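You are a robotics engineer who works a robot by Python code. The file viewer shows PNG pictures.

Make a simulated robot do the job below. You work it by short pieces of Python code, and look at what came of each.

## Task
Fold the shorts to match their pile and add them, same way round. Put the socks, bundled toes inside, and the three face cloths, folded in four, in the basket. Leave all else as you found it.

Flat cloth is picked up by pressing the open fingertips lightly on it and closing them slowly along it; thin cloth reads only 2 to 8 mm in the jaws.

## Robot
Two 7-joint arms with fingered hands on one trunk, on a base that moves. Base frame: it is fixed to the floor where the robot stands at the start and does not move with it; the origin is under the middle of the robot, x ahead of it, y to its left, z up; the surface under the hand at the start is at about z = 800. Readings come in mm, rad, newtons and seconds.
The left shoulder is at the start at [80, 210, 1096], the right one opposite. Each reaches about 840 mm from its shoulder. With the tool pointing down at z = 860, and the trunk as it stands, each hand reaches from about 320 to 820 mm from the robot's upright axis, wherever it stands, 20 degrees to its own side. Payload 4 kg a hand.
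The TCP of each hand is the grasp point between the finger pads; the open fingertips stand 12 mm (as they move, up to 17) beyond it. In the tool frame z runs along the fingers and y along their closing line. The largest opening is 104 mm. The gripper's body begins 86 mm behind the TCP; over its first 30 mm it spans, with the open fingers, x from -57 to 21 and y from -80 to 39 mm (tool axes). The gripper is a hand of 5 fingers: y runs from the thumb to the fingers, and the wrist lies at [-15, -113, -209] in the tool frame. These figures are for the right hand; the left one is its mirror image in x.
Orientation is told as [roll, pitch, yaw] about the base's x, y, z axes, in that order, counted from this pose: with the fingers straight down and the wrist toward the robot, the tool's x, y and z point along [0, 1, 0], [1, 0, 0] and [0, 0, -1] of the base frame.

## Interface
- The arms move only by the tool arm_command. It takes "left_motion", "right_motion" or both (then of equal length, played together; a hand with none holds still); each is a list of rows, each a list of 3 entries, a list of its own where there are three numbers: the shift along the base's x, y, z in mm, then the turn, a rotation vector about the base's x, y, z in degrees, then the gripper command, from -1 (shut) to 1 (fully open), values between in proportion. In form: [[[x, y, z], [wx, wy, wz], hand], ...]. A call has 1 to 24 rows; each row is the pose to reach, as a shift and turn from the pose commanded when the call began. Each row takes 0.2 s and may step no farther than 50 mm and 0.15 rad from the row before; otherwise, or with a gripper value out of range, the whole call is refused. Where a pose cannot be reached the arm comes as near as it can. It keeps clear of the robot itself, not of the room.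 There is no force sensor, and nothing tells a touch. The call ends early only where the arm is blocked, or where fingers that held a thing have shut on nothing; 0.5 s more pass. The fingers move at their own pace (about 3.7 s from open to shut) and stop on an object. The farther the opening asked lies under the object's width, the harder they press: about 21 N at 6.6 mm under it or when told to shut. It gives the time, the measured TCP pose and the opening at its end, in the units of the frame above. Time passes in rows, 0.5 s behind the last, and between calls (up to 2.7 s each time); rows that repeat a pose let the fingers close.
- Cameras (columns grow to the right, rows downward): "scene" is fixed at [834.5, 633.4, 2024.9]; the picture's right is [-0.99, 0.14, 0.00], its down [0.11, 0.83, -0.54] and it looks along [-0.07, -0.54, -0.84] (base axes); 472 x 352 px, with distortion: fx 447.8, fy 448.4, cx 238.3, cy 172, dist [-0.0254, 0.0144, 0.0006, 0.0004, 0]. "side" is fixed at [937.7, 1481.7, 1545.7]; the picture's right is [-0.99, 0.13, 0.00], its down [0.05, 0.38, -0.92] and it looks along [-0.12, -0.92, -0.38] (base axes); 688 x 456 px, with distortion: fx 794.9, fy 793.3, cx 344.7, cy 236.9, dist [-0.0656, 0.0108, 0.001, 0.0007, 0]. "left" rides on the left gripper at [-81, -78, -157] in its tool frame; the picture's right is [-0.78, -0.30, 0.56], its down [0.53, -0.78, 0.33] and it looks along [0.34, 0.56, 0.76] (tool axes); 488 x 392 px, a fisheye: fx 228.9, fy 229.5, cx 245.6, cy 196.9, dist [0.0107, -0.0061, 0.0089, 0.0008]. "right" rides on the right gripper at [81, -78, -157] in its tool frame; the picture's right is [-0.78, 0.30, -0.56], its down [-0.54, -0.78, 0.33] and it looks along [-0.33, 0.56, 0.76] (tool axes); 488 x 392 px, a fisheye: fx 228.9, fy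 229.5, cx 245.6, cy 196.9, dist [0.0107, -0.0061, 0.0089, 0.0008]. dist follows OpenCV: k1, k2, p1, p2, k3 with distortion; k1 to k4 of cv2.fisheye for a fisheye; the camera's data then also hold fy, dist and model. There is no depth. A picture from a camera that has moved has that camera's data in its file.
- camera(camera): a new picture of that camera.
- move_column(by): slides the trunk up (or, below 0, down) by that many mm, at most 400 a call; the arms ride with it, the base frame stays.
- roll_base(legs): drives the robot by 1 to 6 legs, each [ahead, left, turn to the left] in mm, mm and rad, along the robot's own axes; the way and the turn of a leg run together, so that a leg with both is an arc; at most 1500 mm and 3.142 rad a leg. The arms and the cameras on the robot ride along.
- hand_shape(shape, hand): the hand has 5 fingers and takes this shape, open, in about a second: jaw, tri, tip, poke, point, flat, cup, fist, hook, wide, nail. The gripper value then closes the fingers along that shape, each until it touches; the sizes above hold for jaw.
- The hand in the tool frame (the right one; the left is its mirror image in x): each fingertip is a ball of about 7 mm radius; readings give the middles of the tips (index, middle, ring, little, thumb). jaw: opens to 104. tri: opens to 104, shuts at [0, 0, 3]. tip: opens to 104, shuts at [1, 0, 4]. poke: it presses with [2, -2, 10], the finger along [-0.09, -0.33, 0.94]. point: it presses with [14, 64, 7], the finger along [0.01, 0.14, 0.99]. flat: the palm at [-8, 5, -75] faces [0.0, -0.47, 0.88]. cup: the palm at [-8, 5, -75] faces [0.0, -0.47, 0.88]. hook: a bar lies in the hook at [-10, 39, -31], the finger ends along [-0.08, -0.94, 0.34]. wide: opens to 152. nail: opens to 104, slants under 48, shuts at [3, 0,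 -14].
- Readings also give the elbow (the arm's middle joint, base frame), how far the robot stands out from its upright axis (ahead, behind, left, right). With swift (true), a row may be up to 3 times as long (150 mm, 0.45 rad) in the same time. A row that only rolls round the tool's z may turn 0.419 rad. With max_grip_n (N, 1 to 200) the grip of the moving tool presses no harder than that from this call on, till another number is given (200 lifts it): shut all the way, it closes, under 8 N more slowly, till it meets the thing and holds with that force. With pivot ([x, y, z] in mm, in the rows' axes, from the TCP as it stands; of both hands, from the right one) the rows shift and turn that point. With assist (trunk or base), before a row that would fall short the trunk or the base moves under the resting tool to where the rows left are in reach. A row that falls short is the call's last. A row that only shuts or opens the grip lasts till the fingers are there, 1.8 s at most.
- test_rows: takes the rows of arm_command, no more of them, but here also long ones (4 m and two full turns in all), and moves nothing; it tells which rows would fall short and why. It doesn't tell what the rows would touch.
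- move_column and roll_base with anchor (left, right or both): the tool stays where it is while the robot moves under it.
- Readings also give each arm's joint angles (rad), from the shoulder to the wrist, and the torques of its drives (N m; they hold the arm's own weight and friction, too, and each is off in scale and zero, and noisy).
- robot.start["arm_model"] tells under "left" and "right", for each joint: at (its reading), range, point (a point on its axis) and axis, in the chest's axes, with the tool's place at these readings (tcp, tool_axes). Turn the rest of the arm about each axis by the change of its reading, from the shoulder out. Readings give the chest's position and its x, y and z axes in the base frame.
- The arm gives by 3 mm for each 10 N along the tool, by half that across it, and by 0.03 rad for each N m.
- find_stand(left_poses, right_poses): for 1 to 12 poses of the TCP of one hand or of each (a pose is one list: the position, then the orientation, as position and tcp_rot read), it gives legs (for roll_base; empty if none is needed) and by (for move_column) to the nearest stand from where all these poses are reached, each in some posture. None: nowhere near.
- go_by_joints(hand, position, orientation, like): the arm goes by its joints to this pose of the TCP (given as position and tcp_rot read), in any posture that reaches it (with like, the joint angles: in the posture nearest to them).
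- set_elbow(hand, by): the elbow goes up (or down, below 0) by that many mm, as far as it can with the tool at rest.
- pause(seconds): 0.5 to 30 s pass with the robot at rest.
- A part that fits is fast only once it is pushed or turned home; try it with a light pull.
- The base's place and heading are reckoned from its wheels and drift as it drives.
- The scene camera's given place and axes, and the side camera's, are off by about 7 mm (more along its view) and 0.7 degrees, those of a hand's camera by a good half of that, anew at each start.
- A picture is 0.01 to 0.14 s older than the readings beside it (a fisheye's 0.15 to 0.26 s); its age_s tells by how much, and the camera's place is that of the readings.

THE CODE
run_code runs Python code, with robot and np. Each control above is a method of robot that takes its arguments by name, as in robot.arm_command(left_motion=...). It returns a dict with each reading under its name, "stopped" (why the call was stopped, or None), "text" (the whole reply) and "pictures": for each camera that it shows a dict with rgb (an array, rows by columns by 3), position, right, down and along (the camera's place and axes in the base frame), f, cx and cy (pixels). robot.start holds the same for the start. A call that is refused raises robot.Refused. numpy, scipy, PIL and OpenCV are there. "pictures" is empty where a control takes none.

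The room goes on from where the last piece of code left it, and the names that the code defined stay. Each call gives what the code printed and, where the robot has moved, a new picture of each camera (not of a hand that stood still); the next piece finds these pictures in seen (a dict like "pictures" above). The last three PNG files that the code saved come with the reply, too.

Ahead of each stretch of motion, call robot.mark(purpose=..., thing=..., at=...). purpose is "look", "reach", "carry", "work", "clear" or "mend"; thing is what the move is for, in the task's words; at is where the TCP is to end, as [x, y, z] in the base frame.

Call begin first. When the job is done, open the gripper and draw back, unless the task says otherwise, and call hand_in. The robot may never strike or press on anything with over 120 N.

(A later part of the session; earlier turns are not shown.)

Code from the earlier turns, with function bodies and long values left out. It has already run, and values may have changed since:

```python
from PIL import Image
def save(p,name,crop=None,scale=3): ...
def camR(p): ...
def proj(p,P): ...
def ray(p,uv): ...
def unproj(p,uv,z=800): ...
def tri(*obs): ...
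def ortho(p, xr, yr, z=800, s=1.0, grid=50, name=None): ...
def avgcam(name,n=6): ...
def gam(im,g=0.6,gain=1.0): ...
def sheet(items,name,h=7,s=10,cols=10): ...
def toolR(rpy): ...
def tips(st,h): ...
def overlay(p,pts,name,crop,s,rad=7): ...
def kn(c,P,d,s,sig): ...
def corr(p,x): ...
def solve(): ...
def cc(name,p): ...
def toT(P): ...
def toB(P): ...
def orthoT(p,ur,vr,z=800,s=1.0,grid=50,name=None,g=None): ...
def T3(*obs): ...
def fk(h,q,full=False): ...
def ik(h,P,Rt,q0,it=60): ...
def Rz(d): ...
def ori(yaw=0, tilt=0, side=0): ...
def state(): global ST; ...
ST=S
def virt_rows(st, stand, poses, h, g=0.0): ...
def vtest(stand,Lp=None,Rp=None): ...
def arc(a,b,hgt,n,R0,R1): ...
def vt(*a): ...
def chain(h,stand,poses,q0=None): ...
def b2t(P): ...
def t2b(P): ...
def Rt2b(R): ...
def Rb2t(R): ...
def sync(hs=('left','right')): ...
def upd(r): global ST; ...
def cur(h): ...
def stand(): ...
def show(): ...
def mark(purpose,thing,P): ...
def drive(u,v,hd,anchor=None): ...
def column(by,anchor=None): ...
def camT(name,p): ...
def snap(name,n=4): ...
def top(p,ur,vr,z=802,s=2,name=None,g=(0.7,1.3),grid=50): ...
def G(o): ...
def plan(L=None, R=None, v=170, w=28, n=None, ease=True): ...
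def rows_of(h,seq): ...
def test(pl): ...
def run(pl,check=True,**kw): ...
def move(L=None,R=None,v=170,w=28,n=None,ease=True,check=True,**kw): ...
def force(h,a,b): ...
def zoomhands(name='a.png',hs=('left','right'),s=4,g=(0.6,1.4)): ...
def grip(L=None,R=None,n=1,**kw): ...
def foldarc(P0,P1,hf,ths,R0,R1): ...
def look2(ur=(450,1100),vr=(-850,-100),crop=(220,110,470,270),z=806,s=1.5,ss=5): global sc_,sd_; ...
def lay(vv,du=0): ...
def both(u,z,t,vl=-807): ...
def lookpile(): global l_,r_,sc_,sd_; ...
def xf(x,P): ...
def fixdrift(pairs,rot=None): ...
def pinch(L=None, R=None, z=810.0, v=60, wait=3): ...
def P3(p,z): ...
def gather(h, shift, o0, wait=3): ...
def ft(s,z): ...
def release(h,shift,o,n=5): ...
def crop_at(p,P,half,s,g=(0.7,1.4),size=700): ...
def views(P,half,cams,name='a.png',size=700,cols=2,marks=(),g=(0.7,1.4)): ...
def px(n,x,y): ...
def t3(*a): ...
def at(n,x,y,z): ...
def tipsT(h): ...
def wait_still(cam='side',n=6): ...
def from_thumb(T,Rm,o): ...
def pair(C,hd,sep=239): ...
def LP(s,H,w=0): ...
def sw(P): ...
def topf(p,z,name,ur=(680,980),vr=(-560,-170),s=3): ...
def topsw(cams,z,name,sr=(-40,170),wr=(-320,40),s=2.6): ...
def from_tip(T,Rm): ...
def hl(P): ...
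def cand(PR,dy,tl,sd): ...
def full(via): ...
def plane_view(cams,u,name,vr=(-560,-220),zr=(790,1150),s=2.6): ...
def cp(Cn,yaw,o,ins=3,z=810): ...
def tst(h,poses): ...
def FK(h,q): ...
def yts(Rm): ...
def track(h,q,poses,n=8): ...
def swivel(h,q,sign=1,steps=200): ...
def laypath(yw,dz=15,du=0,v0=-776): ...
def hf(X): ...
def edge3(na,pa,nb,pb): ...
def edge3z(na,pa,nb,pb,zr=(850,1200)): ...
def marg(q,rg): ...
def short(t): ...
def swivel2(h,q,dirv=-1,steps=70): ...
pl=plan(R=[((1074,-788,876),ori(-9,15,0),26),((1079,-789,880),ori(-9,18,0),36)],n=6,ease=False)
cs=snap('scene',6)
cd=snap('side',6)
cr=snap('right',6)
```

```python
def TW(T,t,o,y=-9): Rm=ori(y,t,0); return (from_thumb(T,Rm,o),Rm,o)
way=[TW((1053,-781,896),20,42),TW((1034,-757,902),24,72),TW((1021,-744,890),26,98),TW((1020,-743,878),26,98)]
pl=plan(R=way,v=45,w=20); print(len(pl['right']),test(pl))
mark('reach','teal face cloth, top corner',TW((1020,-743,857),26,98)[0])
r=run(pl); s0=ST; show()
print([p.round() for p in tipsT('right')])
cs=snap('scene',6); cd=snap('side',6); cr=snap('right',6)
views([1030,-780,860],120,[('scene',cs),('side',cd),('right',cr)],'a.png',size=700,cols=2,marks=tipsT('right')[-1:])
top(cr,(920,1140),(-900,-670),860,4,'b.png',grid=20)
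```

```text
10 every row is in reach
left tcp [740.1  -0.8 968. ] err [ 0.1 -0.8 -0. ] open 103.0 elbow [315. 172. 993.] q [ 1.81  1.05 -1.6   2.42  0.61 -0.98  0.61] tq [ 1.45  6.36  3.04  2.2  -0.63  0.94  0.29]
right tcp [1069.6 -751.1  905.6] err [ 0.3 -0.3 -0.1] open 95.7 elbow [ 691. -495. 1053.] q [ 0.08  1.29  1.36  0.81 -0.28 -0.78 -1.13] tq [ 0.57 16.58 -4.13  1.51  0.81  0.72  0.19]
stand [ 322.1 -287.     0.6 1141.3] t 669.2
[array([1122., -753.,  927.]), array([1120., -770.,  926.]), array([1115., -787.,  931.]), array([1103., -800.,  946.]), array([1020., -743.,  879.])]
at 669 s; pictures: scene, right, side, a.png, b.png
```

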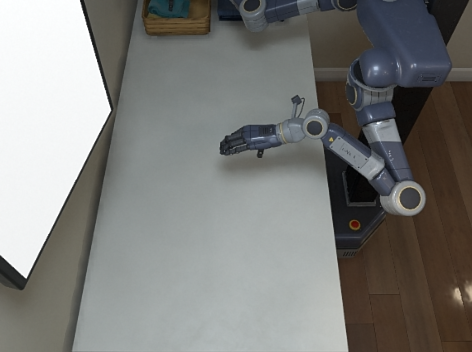

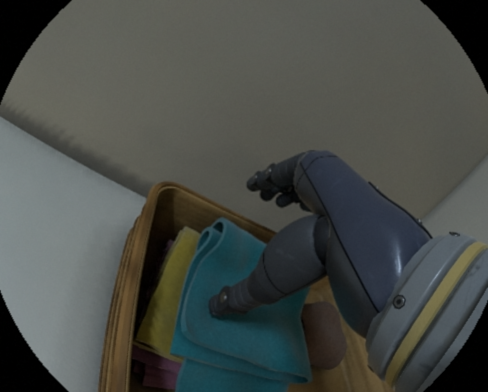

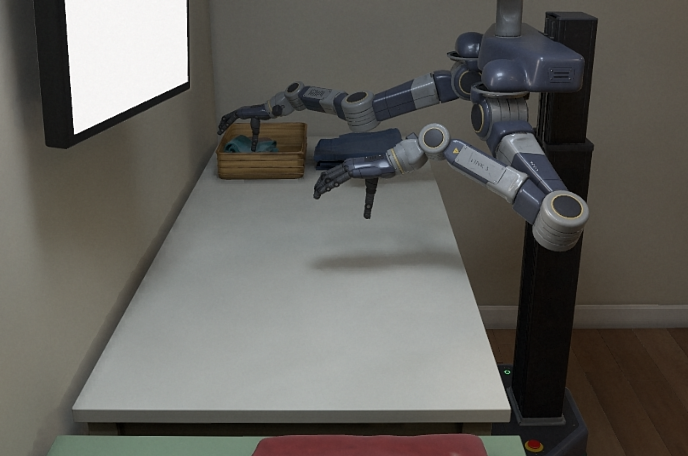

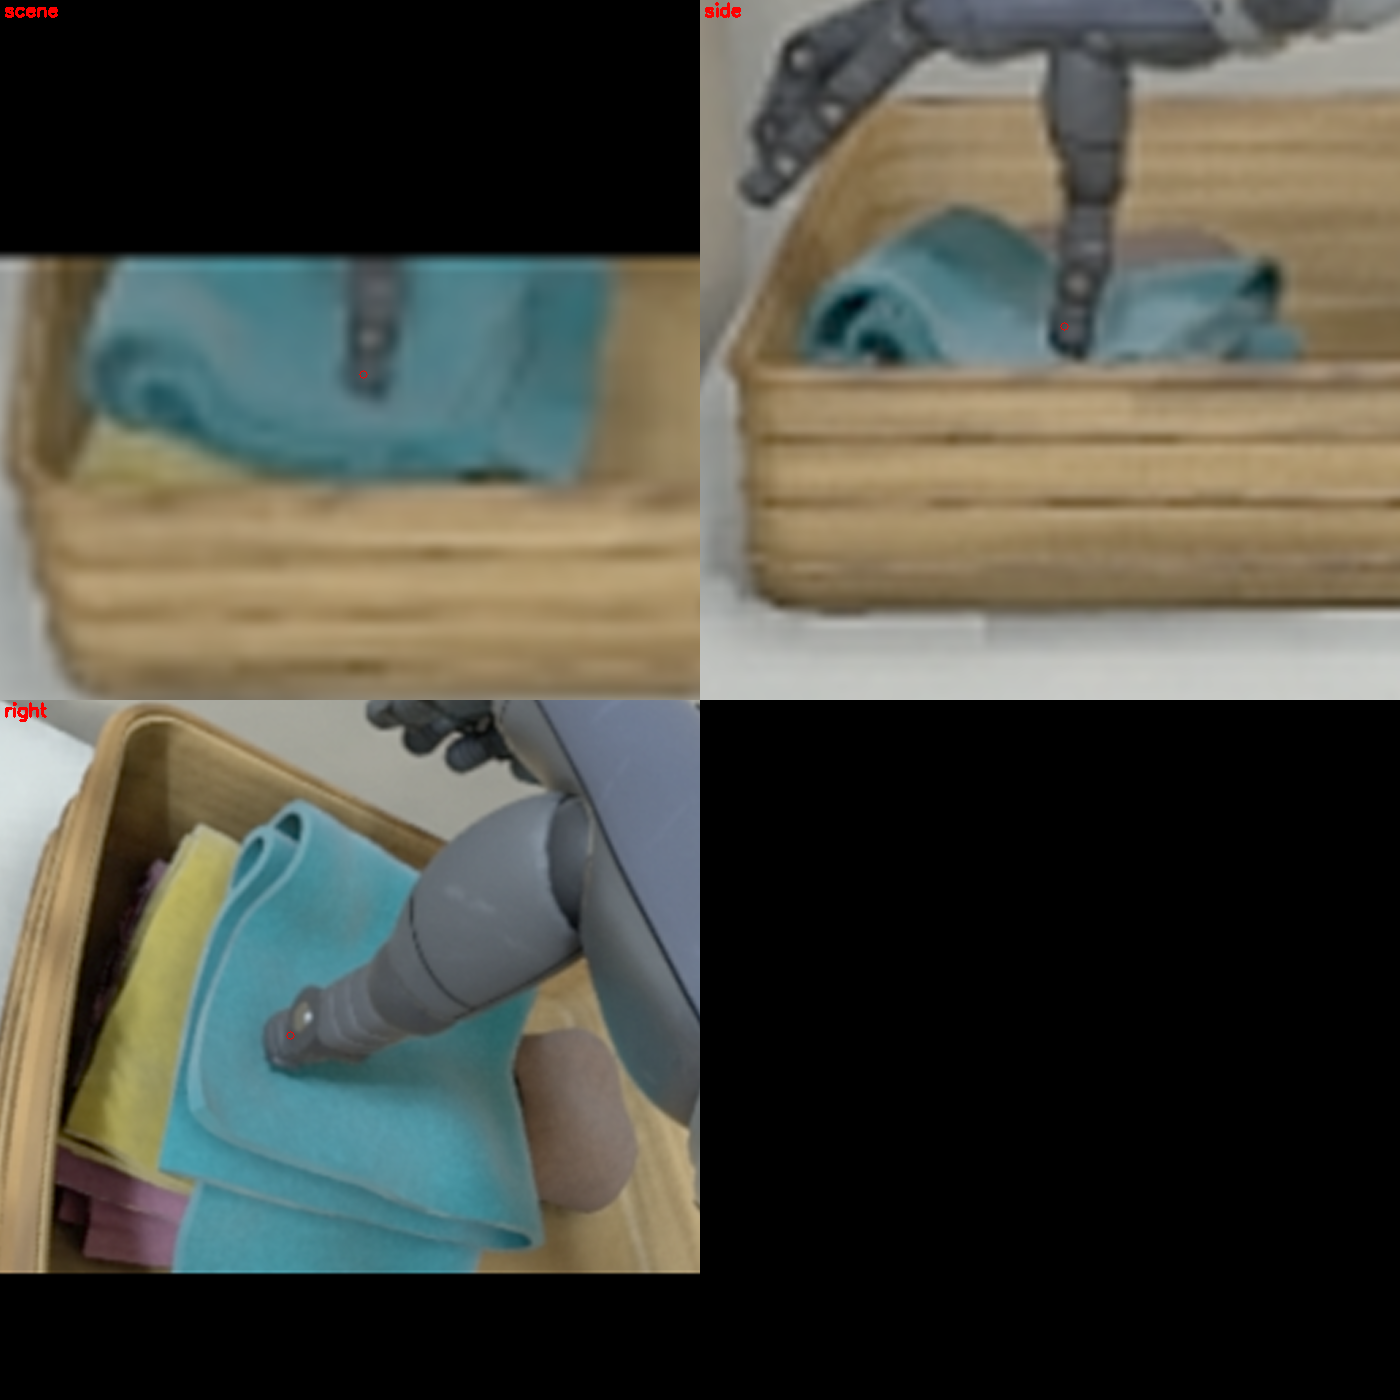

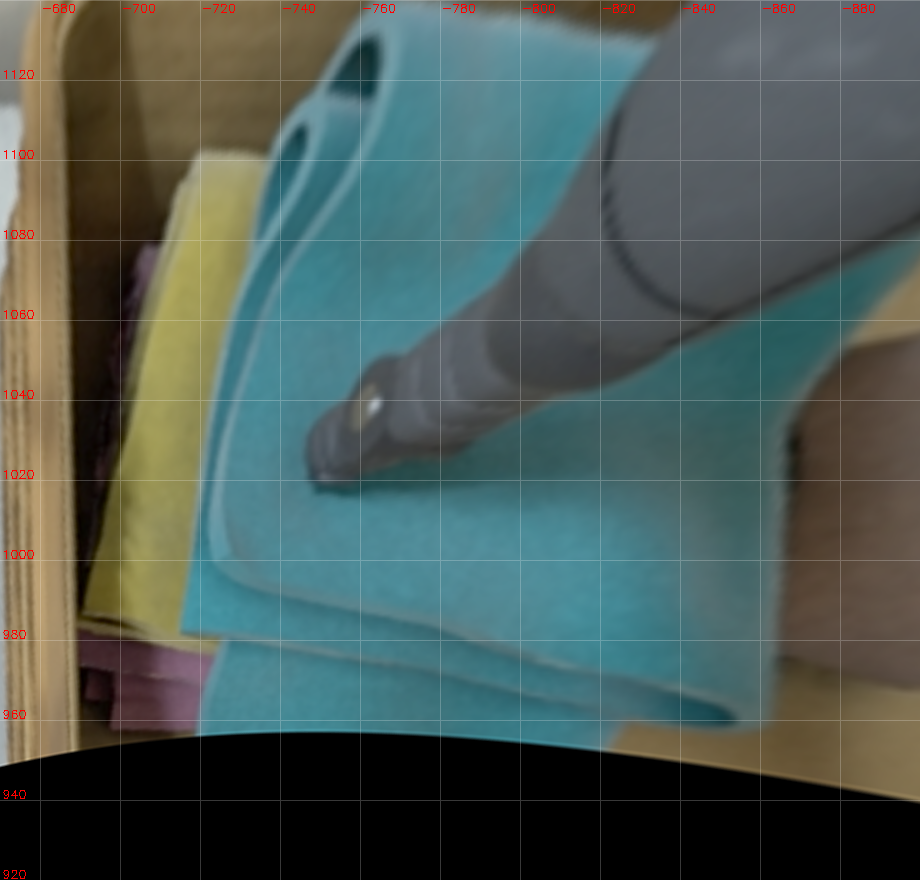

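```python
mark('work','teal face cloth, even up the top corner',TW((992,-743,859),26,98)[0])
r=move(R=[TW((1021,-743,860),26,98)],v=30); show(); print(force('right',s0,ST).round(1)); print(tipsT('right')[-1].round(1))
cs=snap('scene',6); cd=snap('side',6); cr=snap('right',6)
views([1030,-780,860],120,[('scene',cs),('side',cd),('right',cr)],'a.png',size=700,cols=2,marks=tipsT('right')[-1:])
```

```text
left tcp [739.8  -0.6 968. ] err [-0.2 -0.6 -0. ] open 103.0 elbow [315. 172. 993.] q [ 1.81  1.05 -1.6   2.42  0.61 -0.98  0.61] tq [ 1.2   6.54  3.29  2.1  -0.62  0.93  0.3 ]
right tcp [1070.5 -751.5  888.3] err [ 0.2 -0.7  0.6] open 95.4 elbow [ 688. -500. 1045.] q [ 0.09  1.26  1.36  0.77 -0.25 -0.75 -1.15] tq [ 0.83 15.33 -3.81  1.76  0.72  0.65  0.17]
stand [ 322.1 -287.     0.6 1141.3] t 670.4
[ 1.7 -0.2  1.1]
[1020.9 -743.6  861.7]
at 670 s; pictures: scene, right, side, a.png
```

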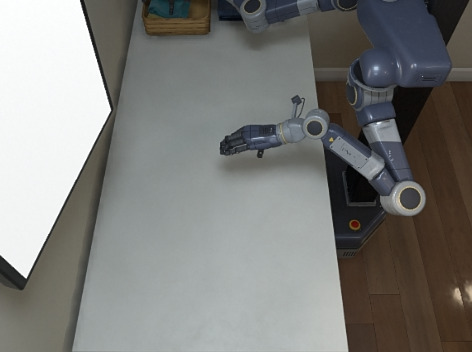

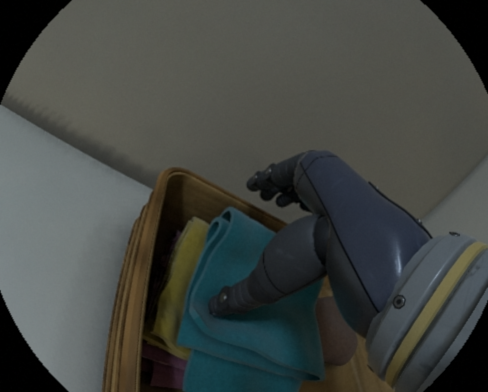

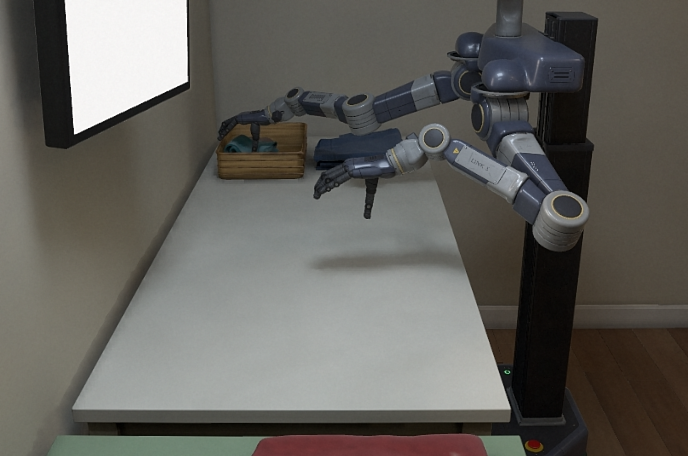

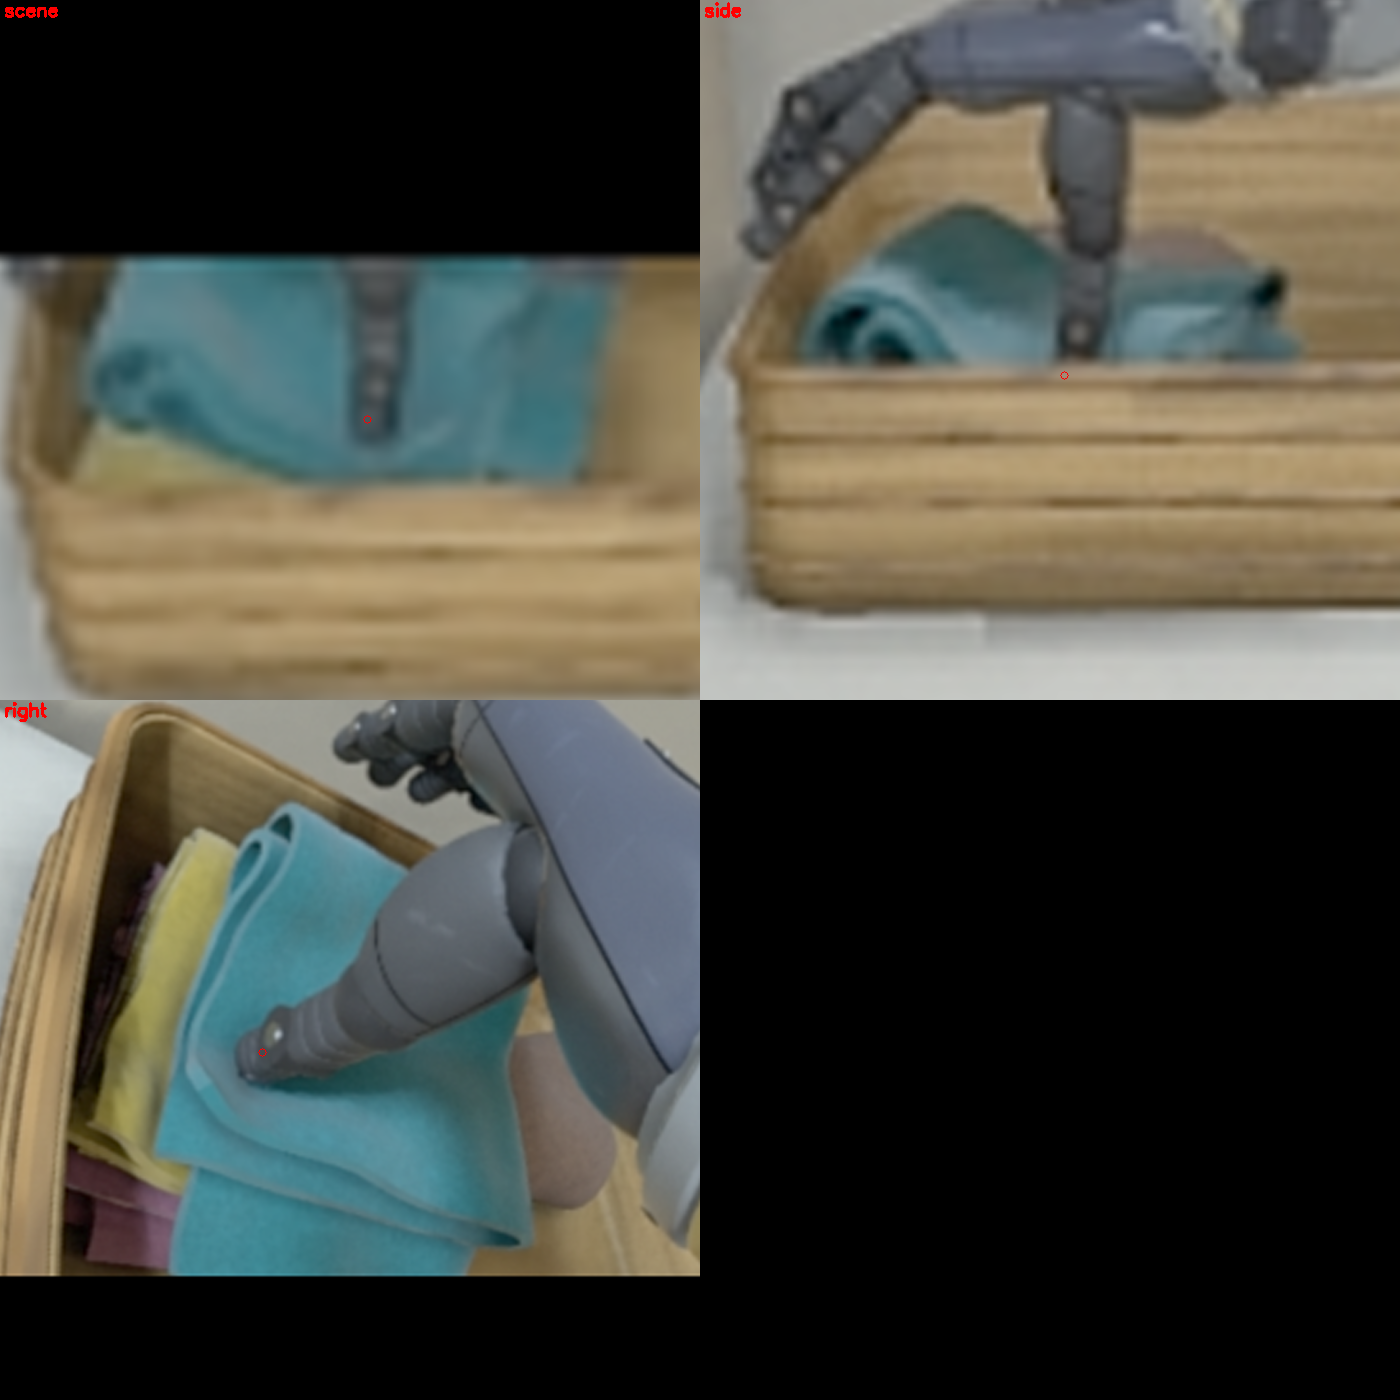

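```python
top(cr,(920,1140),(-900,-670),860,3,'c.png',grid=20)
r=move(R=[TW((1007,-743,862),26,98)],v=25); show(); print(force('right',s0,ST).round(1)); print(tipsT('right')[-1].round(1))
cs=snap('scene',6); cd=snap('side',6); cr=snap('right',6)
top(cr,(920,1140),(-900,-670),860,3,'b.png',grid=20)
Image.fromarray(np.hstack([np.array(Image.open('c.png')),np.array(Image.open('b.png'))])).save('b.png')
views([1030,-780,860],120,[('scene',cs),('side',cd)],'a.png',size=700,cols=2,marks=tipsT('right')[-1:])
```

```text
left tcp [740.1  -0.8 968. ] err [ 0.1 -0.8 -0. ] open 103.0 elbow [315. 172. 993.] q [ 1.81  1.05 -1.6   2.42  0.61 -0.98  0.61] tq [ 1.51  6.45  3.3   2.18 -0.6   0.95  0.33]
right tcp [1056.6 -750.8  890.1] err [0.3 0.  0.4] open 92.1 elbow [ 687. -489. 1041.] q [ 0.06  1.24  1.37  0.87 -0.22 -0.81 -1.18] tq [ 0.99 15.28 -3.81  1.76  0.7   0.41  0.16]
stand [ 322.1 -287.1    0.6 1141.3] t 671.7
[ 2.6 -0.5  0.9]
[1013.5 -743.6  865.7]
at 672 s; pictures: scene, right, side, c.png, b.png, a.png
```

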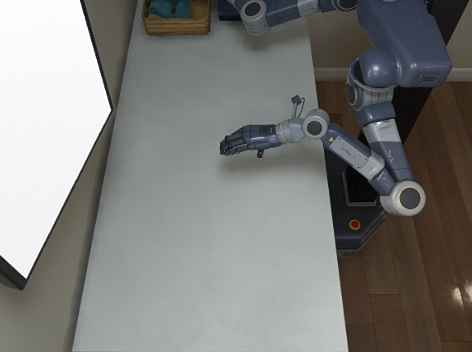

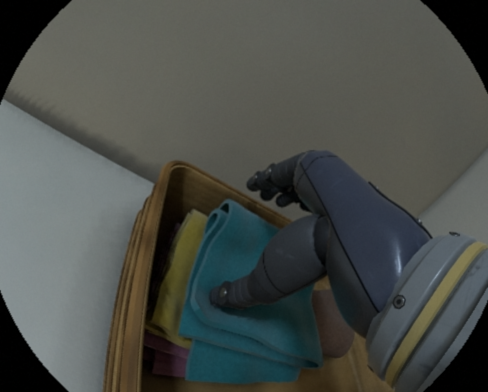

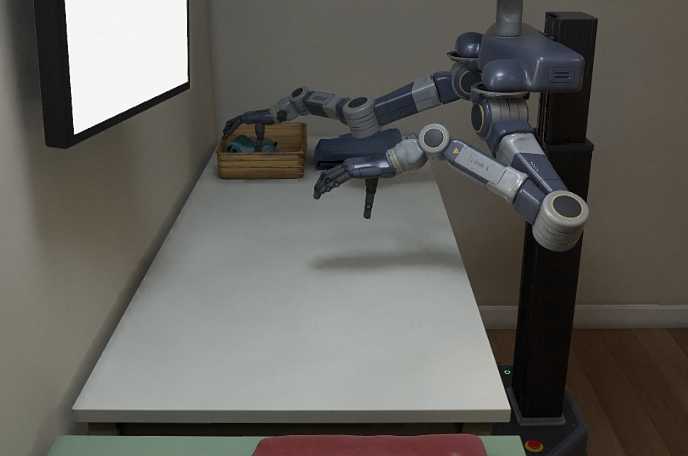

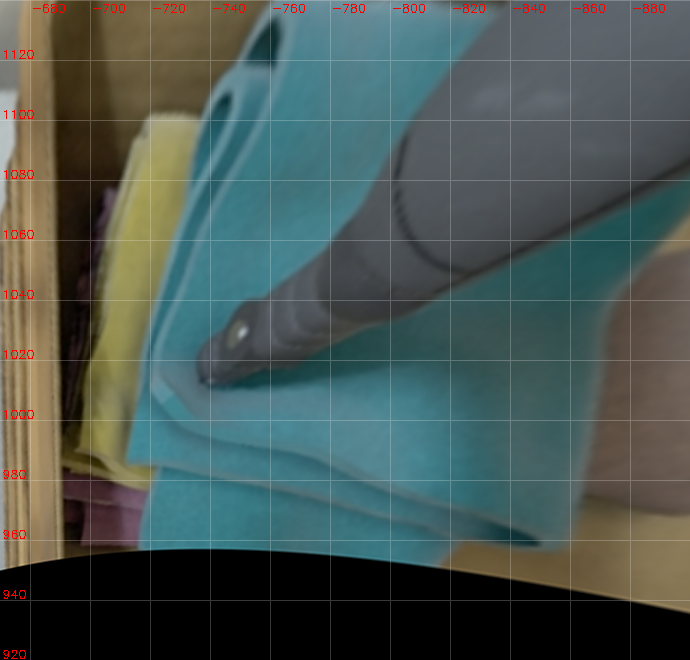

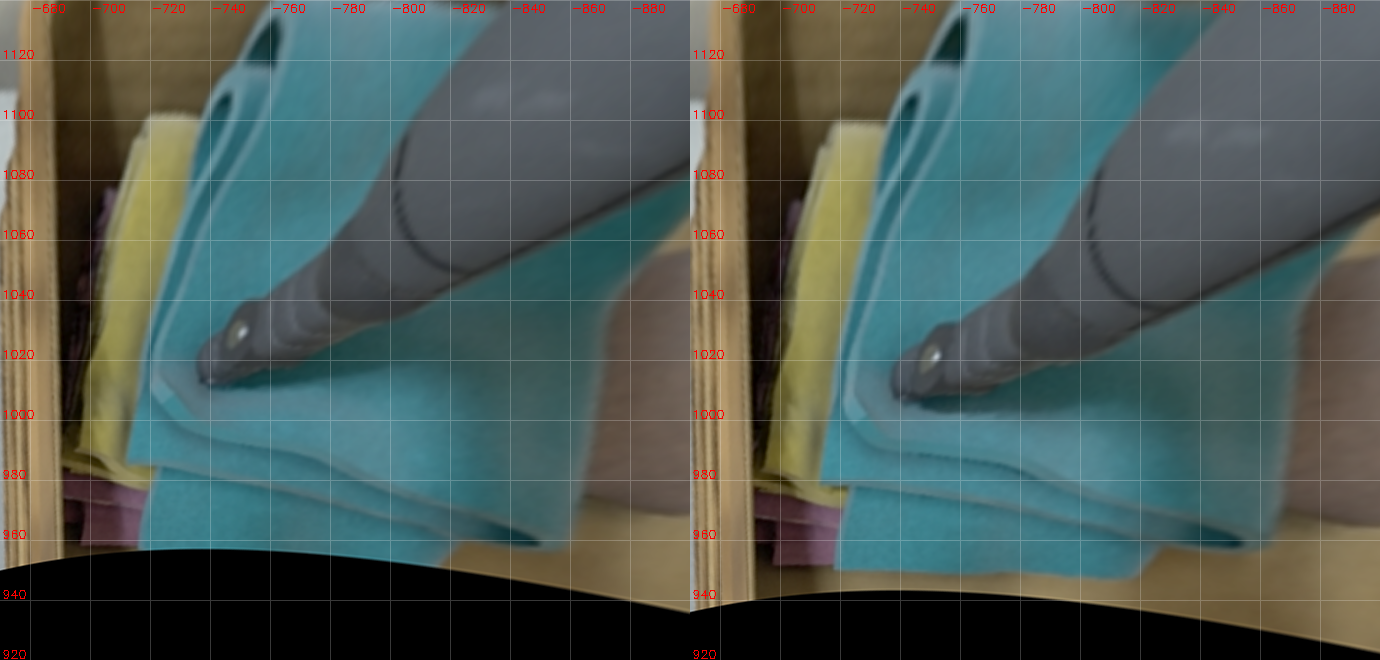

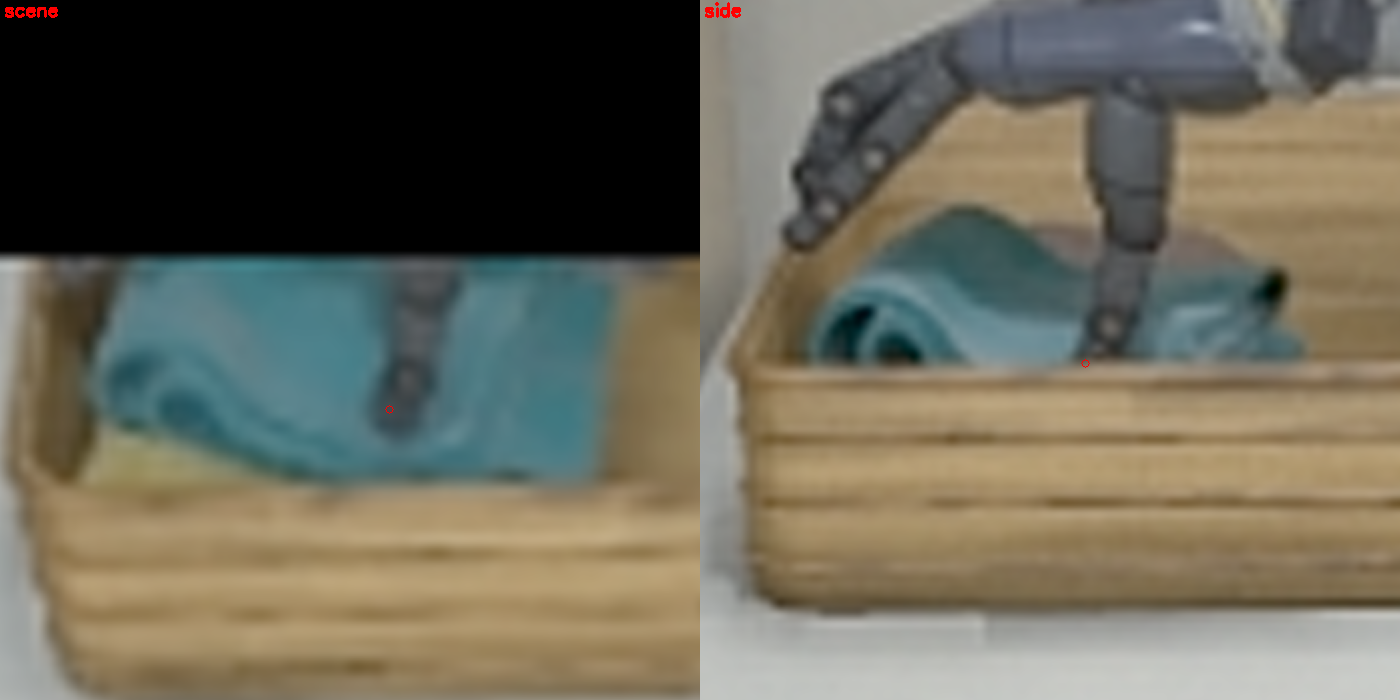

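```python
Rp=ori(-9,0,0)
way=[TW((1012,-743,885),25,96),((1030,-747,915),ori(-9,14,0),62),((995,-743,908),ori(-9,2,0),34),((989,-742,893),Rp,30)]
pl=plan(R=way,v=42,w=20); print(len(pl['right']),test(pl))
print(tst('right',[(np.array([989,-742,893.]),Rp),(np.array([989,-742,864.]),ori(-9,-6,0)),(np.array([1000,-744,866.]),ori(-9,-8,0))]))
mark('mend','teal face cloth, top corner',(989,-742,866))
r=run(pl); s0=ST; show()
print([p.round() for p in tipsT('right')])
cs=snap('scene',6); cd=snap('side',6); cr=snap('right',6)
views([1000,-760,860],100,[('scene',cs),('side',cd),('right',cr)],'a.png',size=700,cols=2,marks=tipsT('right'))
top(cr,(920,1140),(-900,-670),860,4,'b.png',grid=20)
```

```text
14 every row is in reach
every row is in reach
left tcp [740.1  -0.9 968. ] err [ 0.1 -0.9 -0. ] open 103.0 elbow [315. 172. 993.] q [ 1.81  1.05 -1.6   2.42  0.61 -0.98  0.61] tq [ 1.5   6.58  3.25  2.43 -0.62  0.93  0.3 ]
right tcp [ 989.1 -742.1  893. ] err [ 0.1 -0.1 -0. ] open 26.7 elbow [ 696. -496. 1071.] q [ 0.08  1.36  1.26  0.86 -0.76 -1.17 -0.8 ] tq [ 0.48 15.77 -3.68  2.47  0.74  0.65  0.1 ]
stand [ 322.1 -287.     0.6 1141.3] t 674.9
[array([1010., -739.,  889.]), array([1009., -756.,  889.]), array([1007., -773.,  893.]), array([1007., -787.,  905.]), array([ 969., -738.,  890.])]
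at 675 s; pictures: scene, right, side, a.png, b.png
```

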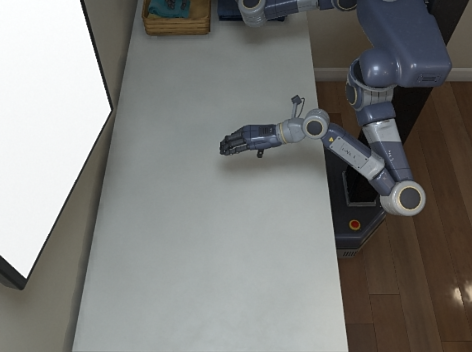

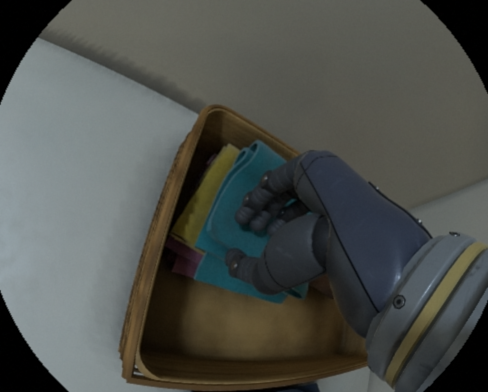

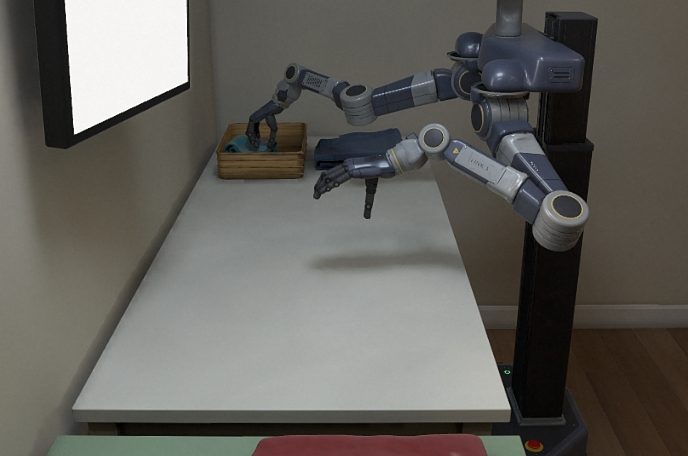

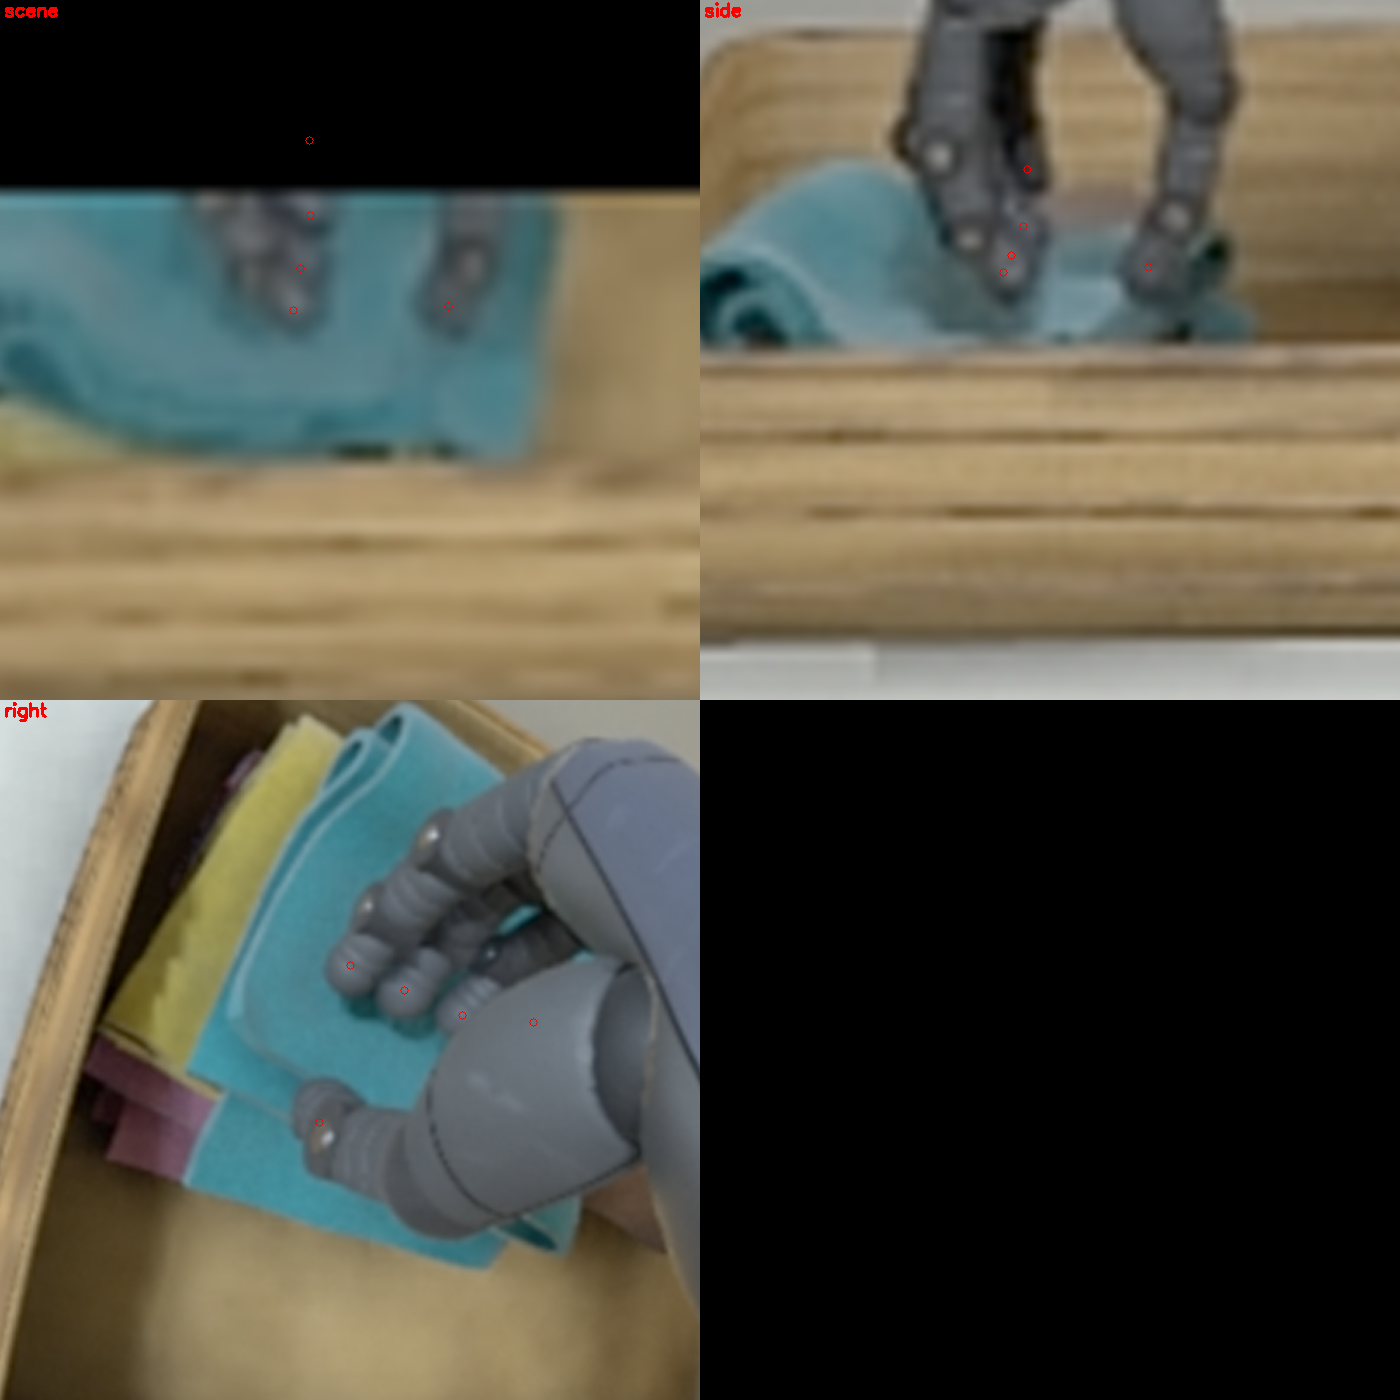

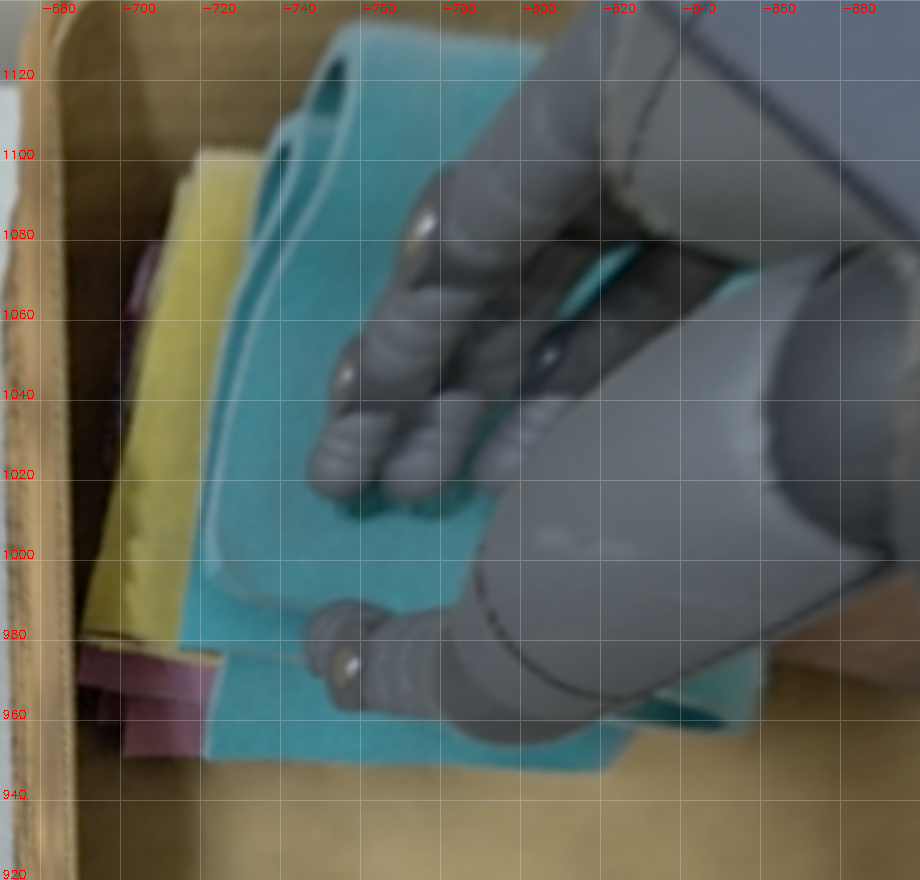

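```python
Rp=ori(-9,2,0)
r=move(R=[((985.5,-741,867.5),Rp,30)],v=40); show(); print(force('right',s0,ST).round(1))
print([p.round() for p in tipsT('right')])
cs=snap('scene',8); cd=snap('side',6); cr=snap('right',8)
views([985,-740,860],55,[('scene',cs),('right',cr)],'a.png',size=750,cols=2,marks=tipsT('right'))
```

```text
left tcp [740.   -0.7 968. ] err [-0.  -0.7 -0. ] open 103.0 elbow [315. 172. 993.] q [ 1.81  1.05 -1.6   2.42  0.61 -0.98  0.61] tq [ 1.08  6.45  3.09  2.17 -0.58  0.91  0.27]
right tcp [ 985.7 -741.1  867.9] err [ 0.2 -0.1  0.4] open 29.4 elbow [ 692. -491. 1055.] q [ 0.06  1.3   1.29  0.9  -0.69 -1.13 -0.84] tq [ 0.61 14.53 -3.81  2.3   0.73  0.45  0.08]
stand [ 322.1 -287.     0.6 1141.3] t 676.4
[0.2 0.1 1.7]
[array([1008., -739.,  864.]), array([1006., -755.,  864.]), array([1004., -772.,  868.]), array([1004., -786.,  881.]), array([ 964., -738.,  864.])]
at 676 s; pictures: scene, right, side, a.png
```

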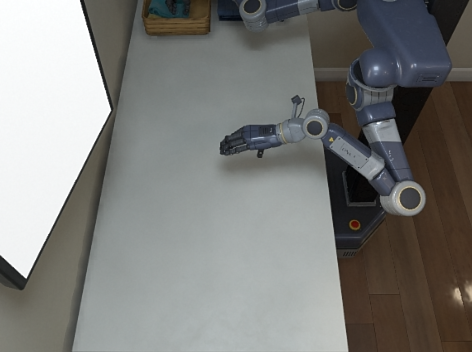

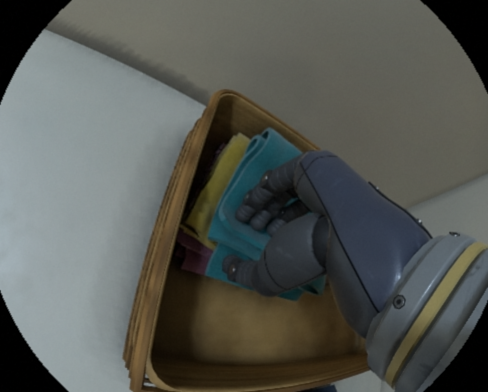

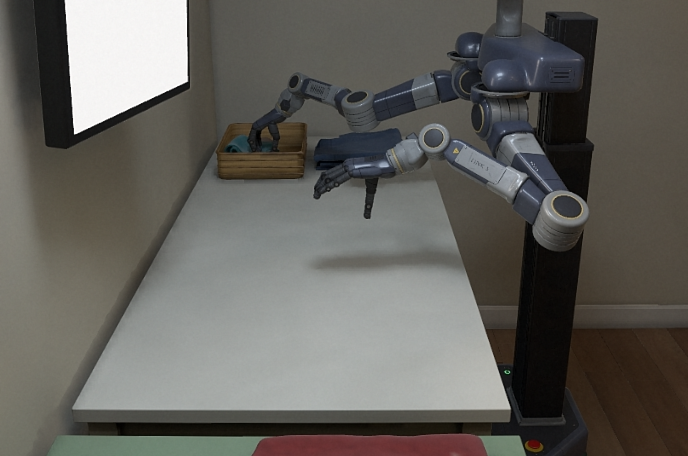

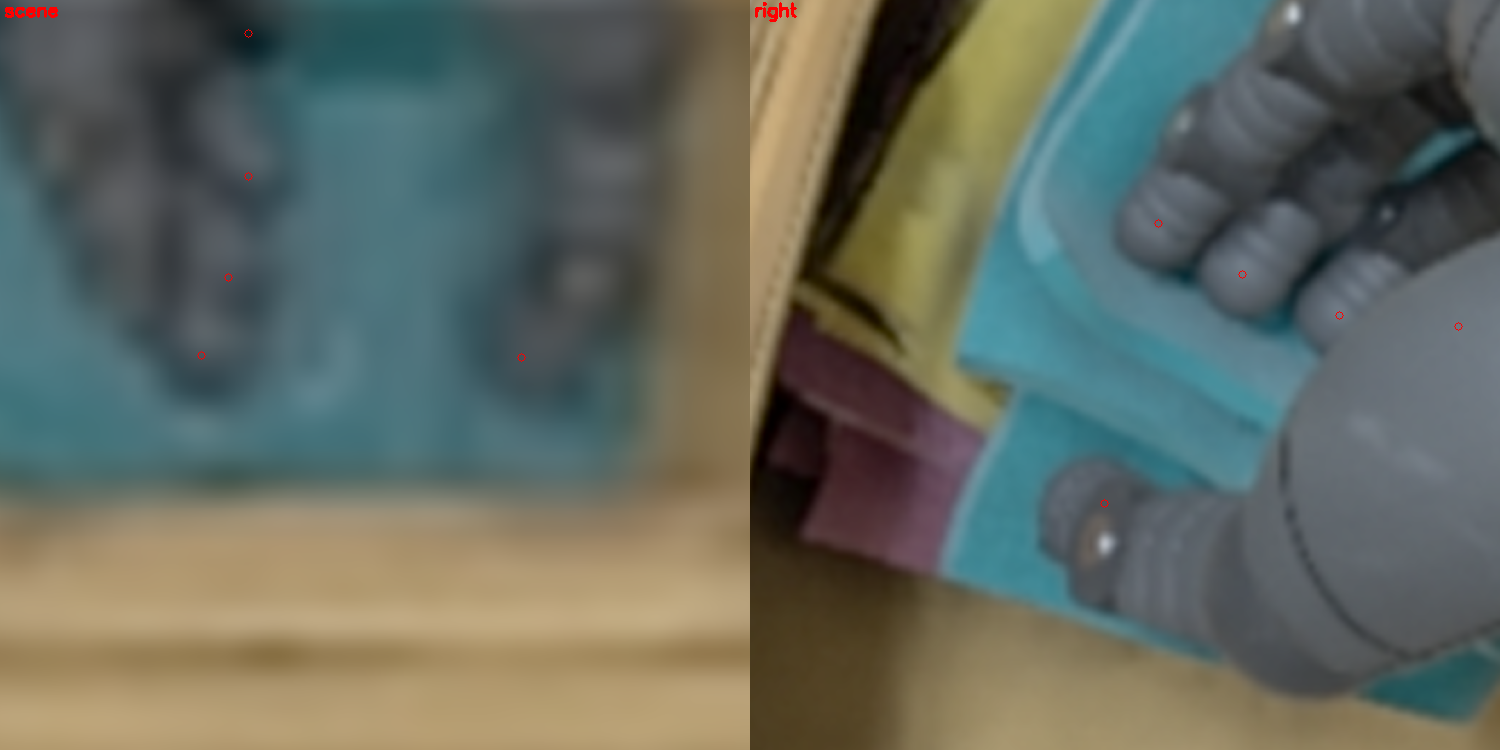

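```python
Rp=ori(-9,7,0); P=np.array([985.5,-741,865.7]); d=Rz(-9)@np.array([6.,0,0])+[0,0,1.5]
rows=[(P,Rp,G(30)),(P,Rp,G(25))]+[(P+d*f,Rp,G(o)) for f,o in ((.25,19),(.5,13),(.8,7),(1,1))]+[(P+d,Rp,-1.0)]*3
mark('mend','teal face cloth, top corner',P+d)
r=run({'right':rows},check=False,max_grip_n=8); show(); print(force('right',s0,ST).round(1))
print([p.round() for p in tipsT('right')])
cs=snap('scene',8); cd=snap('side',6); cr=snap('right',8)
views([985,-740,860],55,[('scene',cs),('right',cr)],'a.png',size=750,cols=2,marks=tipsT('right'))
```

```text
left tcp [740.   -0.6 967.9] err [ 0.  -0.6 -0.1] open 103.0 elbow [315. 172. 993.] q [ 1.81  1.05 -1.6   2.42  0.61 -0.98  0.61] tq [ 1.54  6.41  3.08  1.94 -0.64  0.93  0.32]
right tcp [ 991.4 -742.   867.9] err [-0.  -0.   0.7] open 11.2 elbow [ 688. -481. 1047.] q [ 0.03  1.27  1.32  0.97 -0.58 -1.07 -0.93] tq [ 0.75 14.19 -4.07  2.28  0.54  0.51  0.07]
stand [ 322.1 -287.     0.6 1141.3] t 679.6
[0.  0.5 2.1]
[array([1005., -737.,  865.]), array([1001., -755.,  866.]), array([ 995., -771.,  869.]), array([ 993., -786.,  881.]), array([ 984., -740.,  865.])]
at 680 s; pictures: scene, right, side, a.png
```

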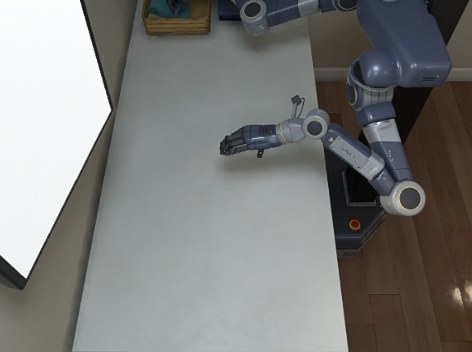

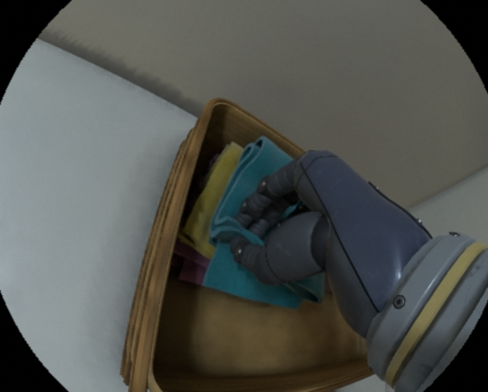

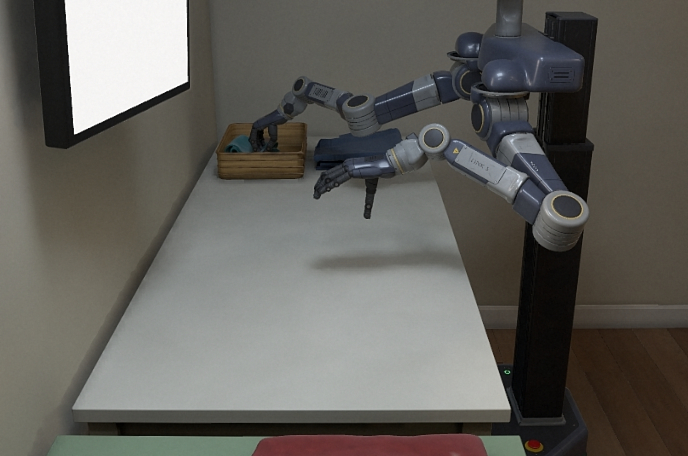

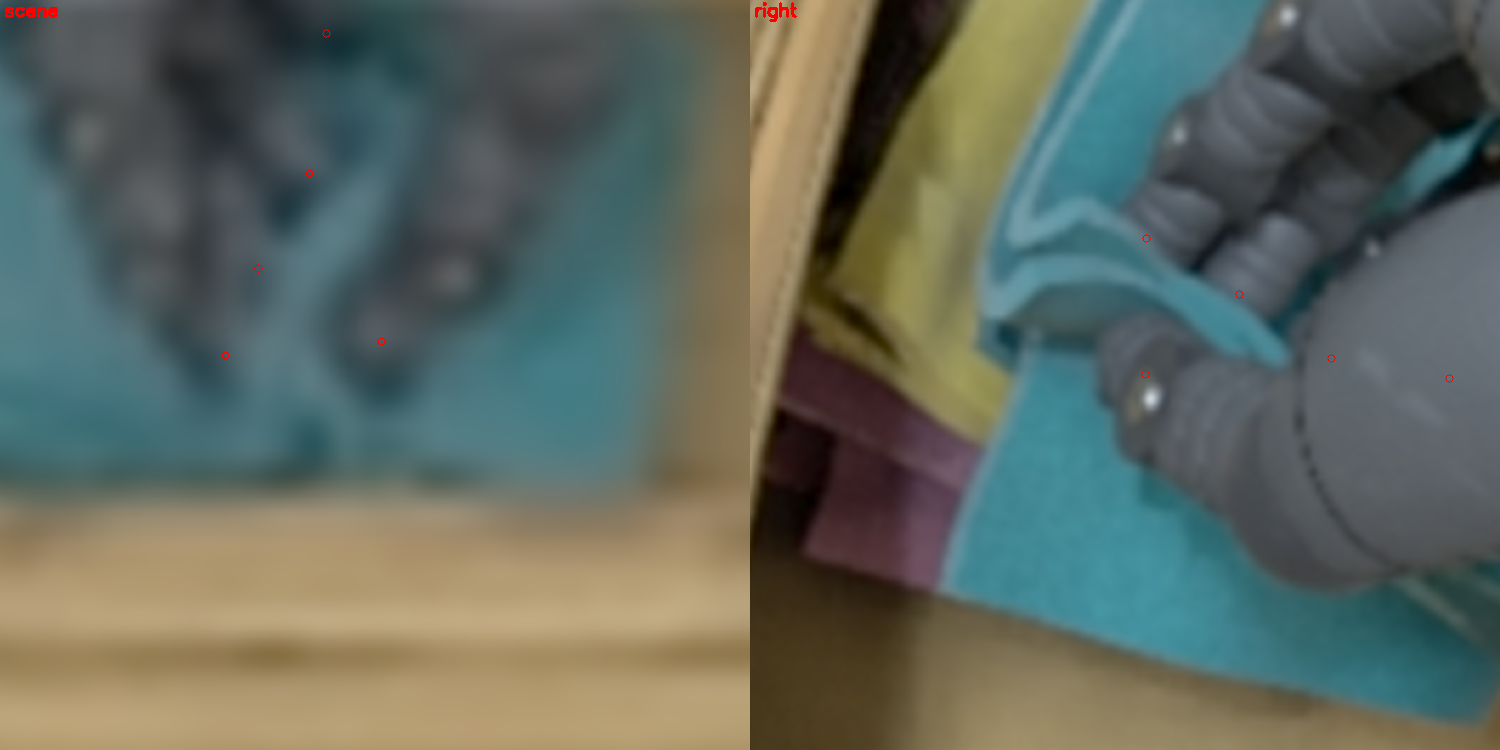

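```python
P,Rm=cur('right')
mark('mend','teal face cloth, top corner',P+[-27,0,8])
r=move(R=[(P+[-3,0,10],Rm,None),(P+[-16,0,12],ori(-9,11,0),None),(P+[-27,0,9],ori(-8,15,0),None)],v=30); show(); print(force('right',s0,ST).round(1))
print([p.round() for p in tipsT('right')])
cs=snap('scene',8); cd=snap('side',6); cr=snap('right',8)
views([1020,-770,860],115,[('scene',cs),('side',cd),('right',cr)],'a.png',size=700,cols=2)
top(cr,(900,1140),(-900,-670),855,3.5,'b.png',grid=20)
```

```text
left tcp [740.1  -0.7 968. ] err [ 0.1 -0.7 -0. ] open 103.0 elbow [315. 172. 993.] q [ 1.81  1.05 -1.6   2.42  0.61 -0.98  0.61] tq [ 1.51  6.28  3.26  2.14 -0.63  0.93  0.32]
right tcp [ 964.3 -742.3  876.6] err [-0.2 -0.4  0.4] open 9.2 elbow [ 682. -457. 1034.] q [-0.06  1.22  1.4   1.22 -0.38 -1.13 -1.15] tq [ 0.05 13.7  -4.89  2.14  0.98  0.45  0.08]
stand [ 322.1 -287.     0.6 1141.3] t 681.3
[-0.3 -0.3  2.1]
[array([ 978., -738.,  876.]), array([ 974., -755.,  877.]), array([ 967., -771.,  877.]), array([ 964., -785.,  890.]), array([ 959., -741.,  874.])]
at 682 s; pictures: scene, right, side, a.png, b.png
```

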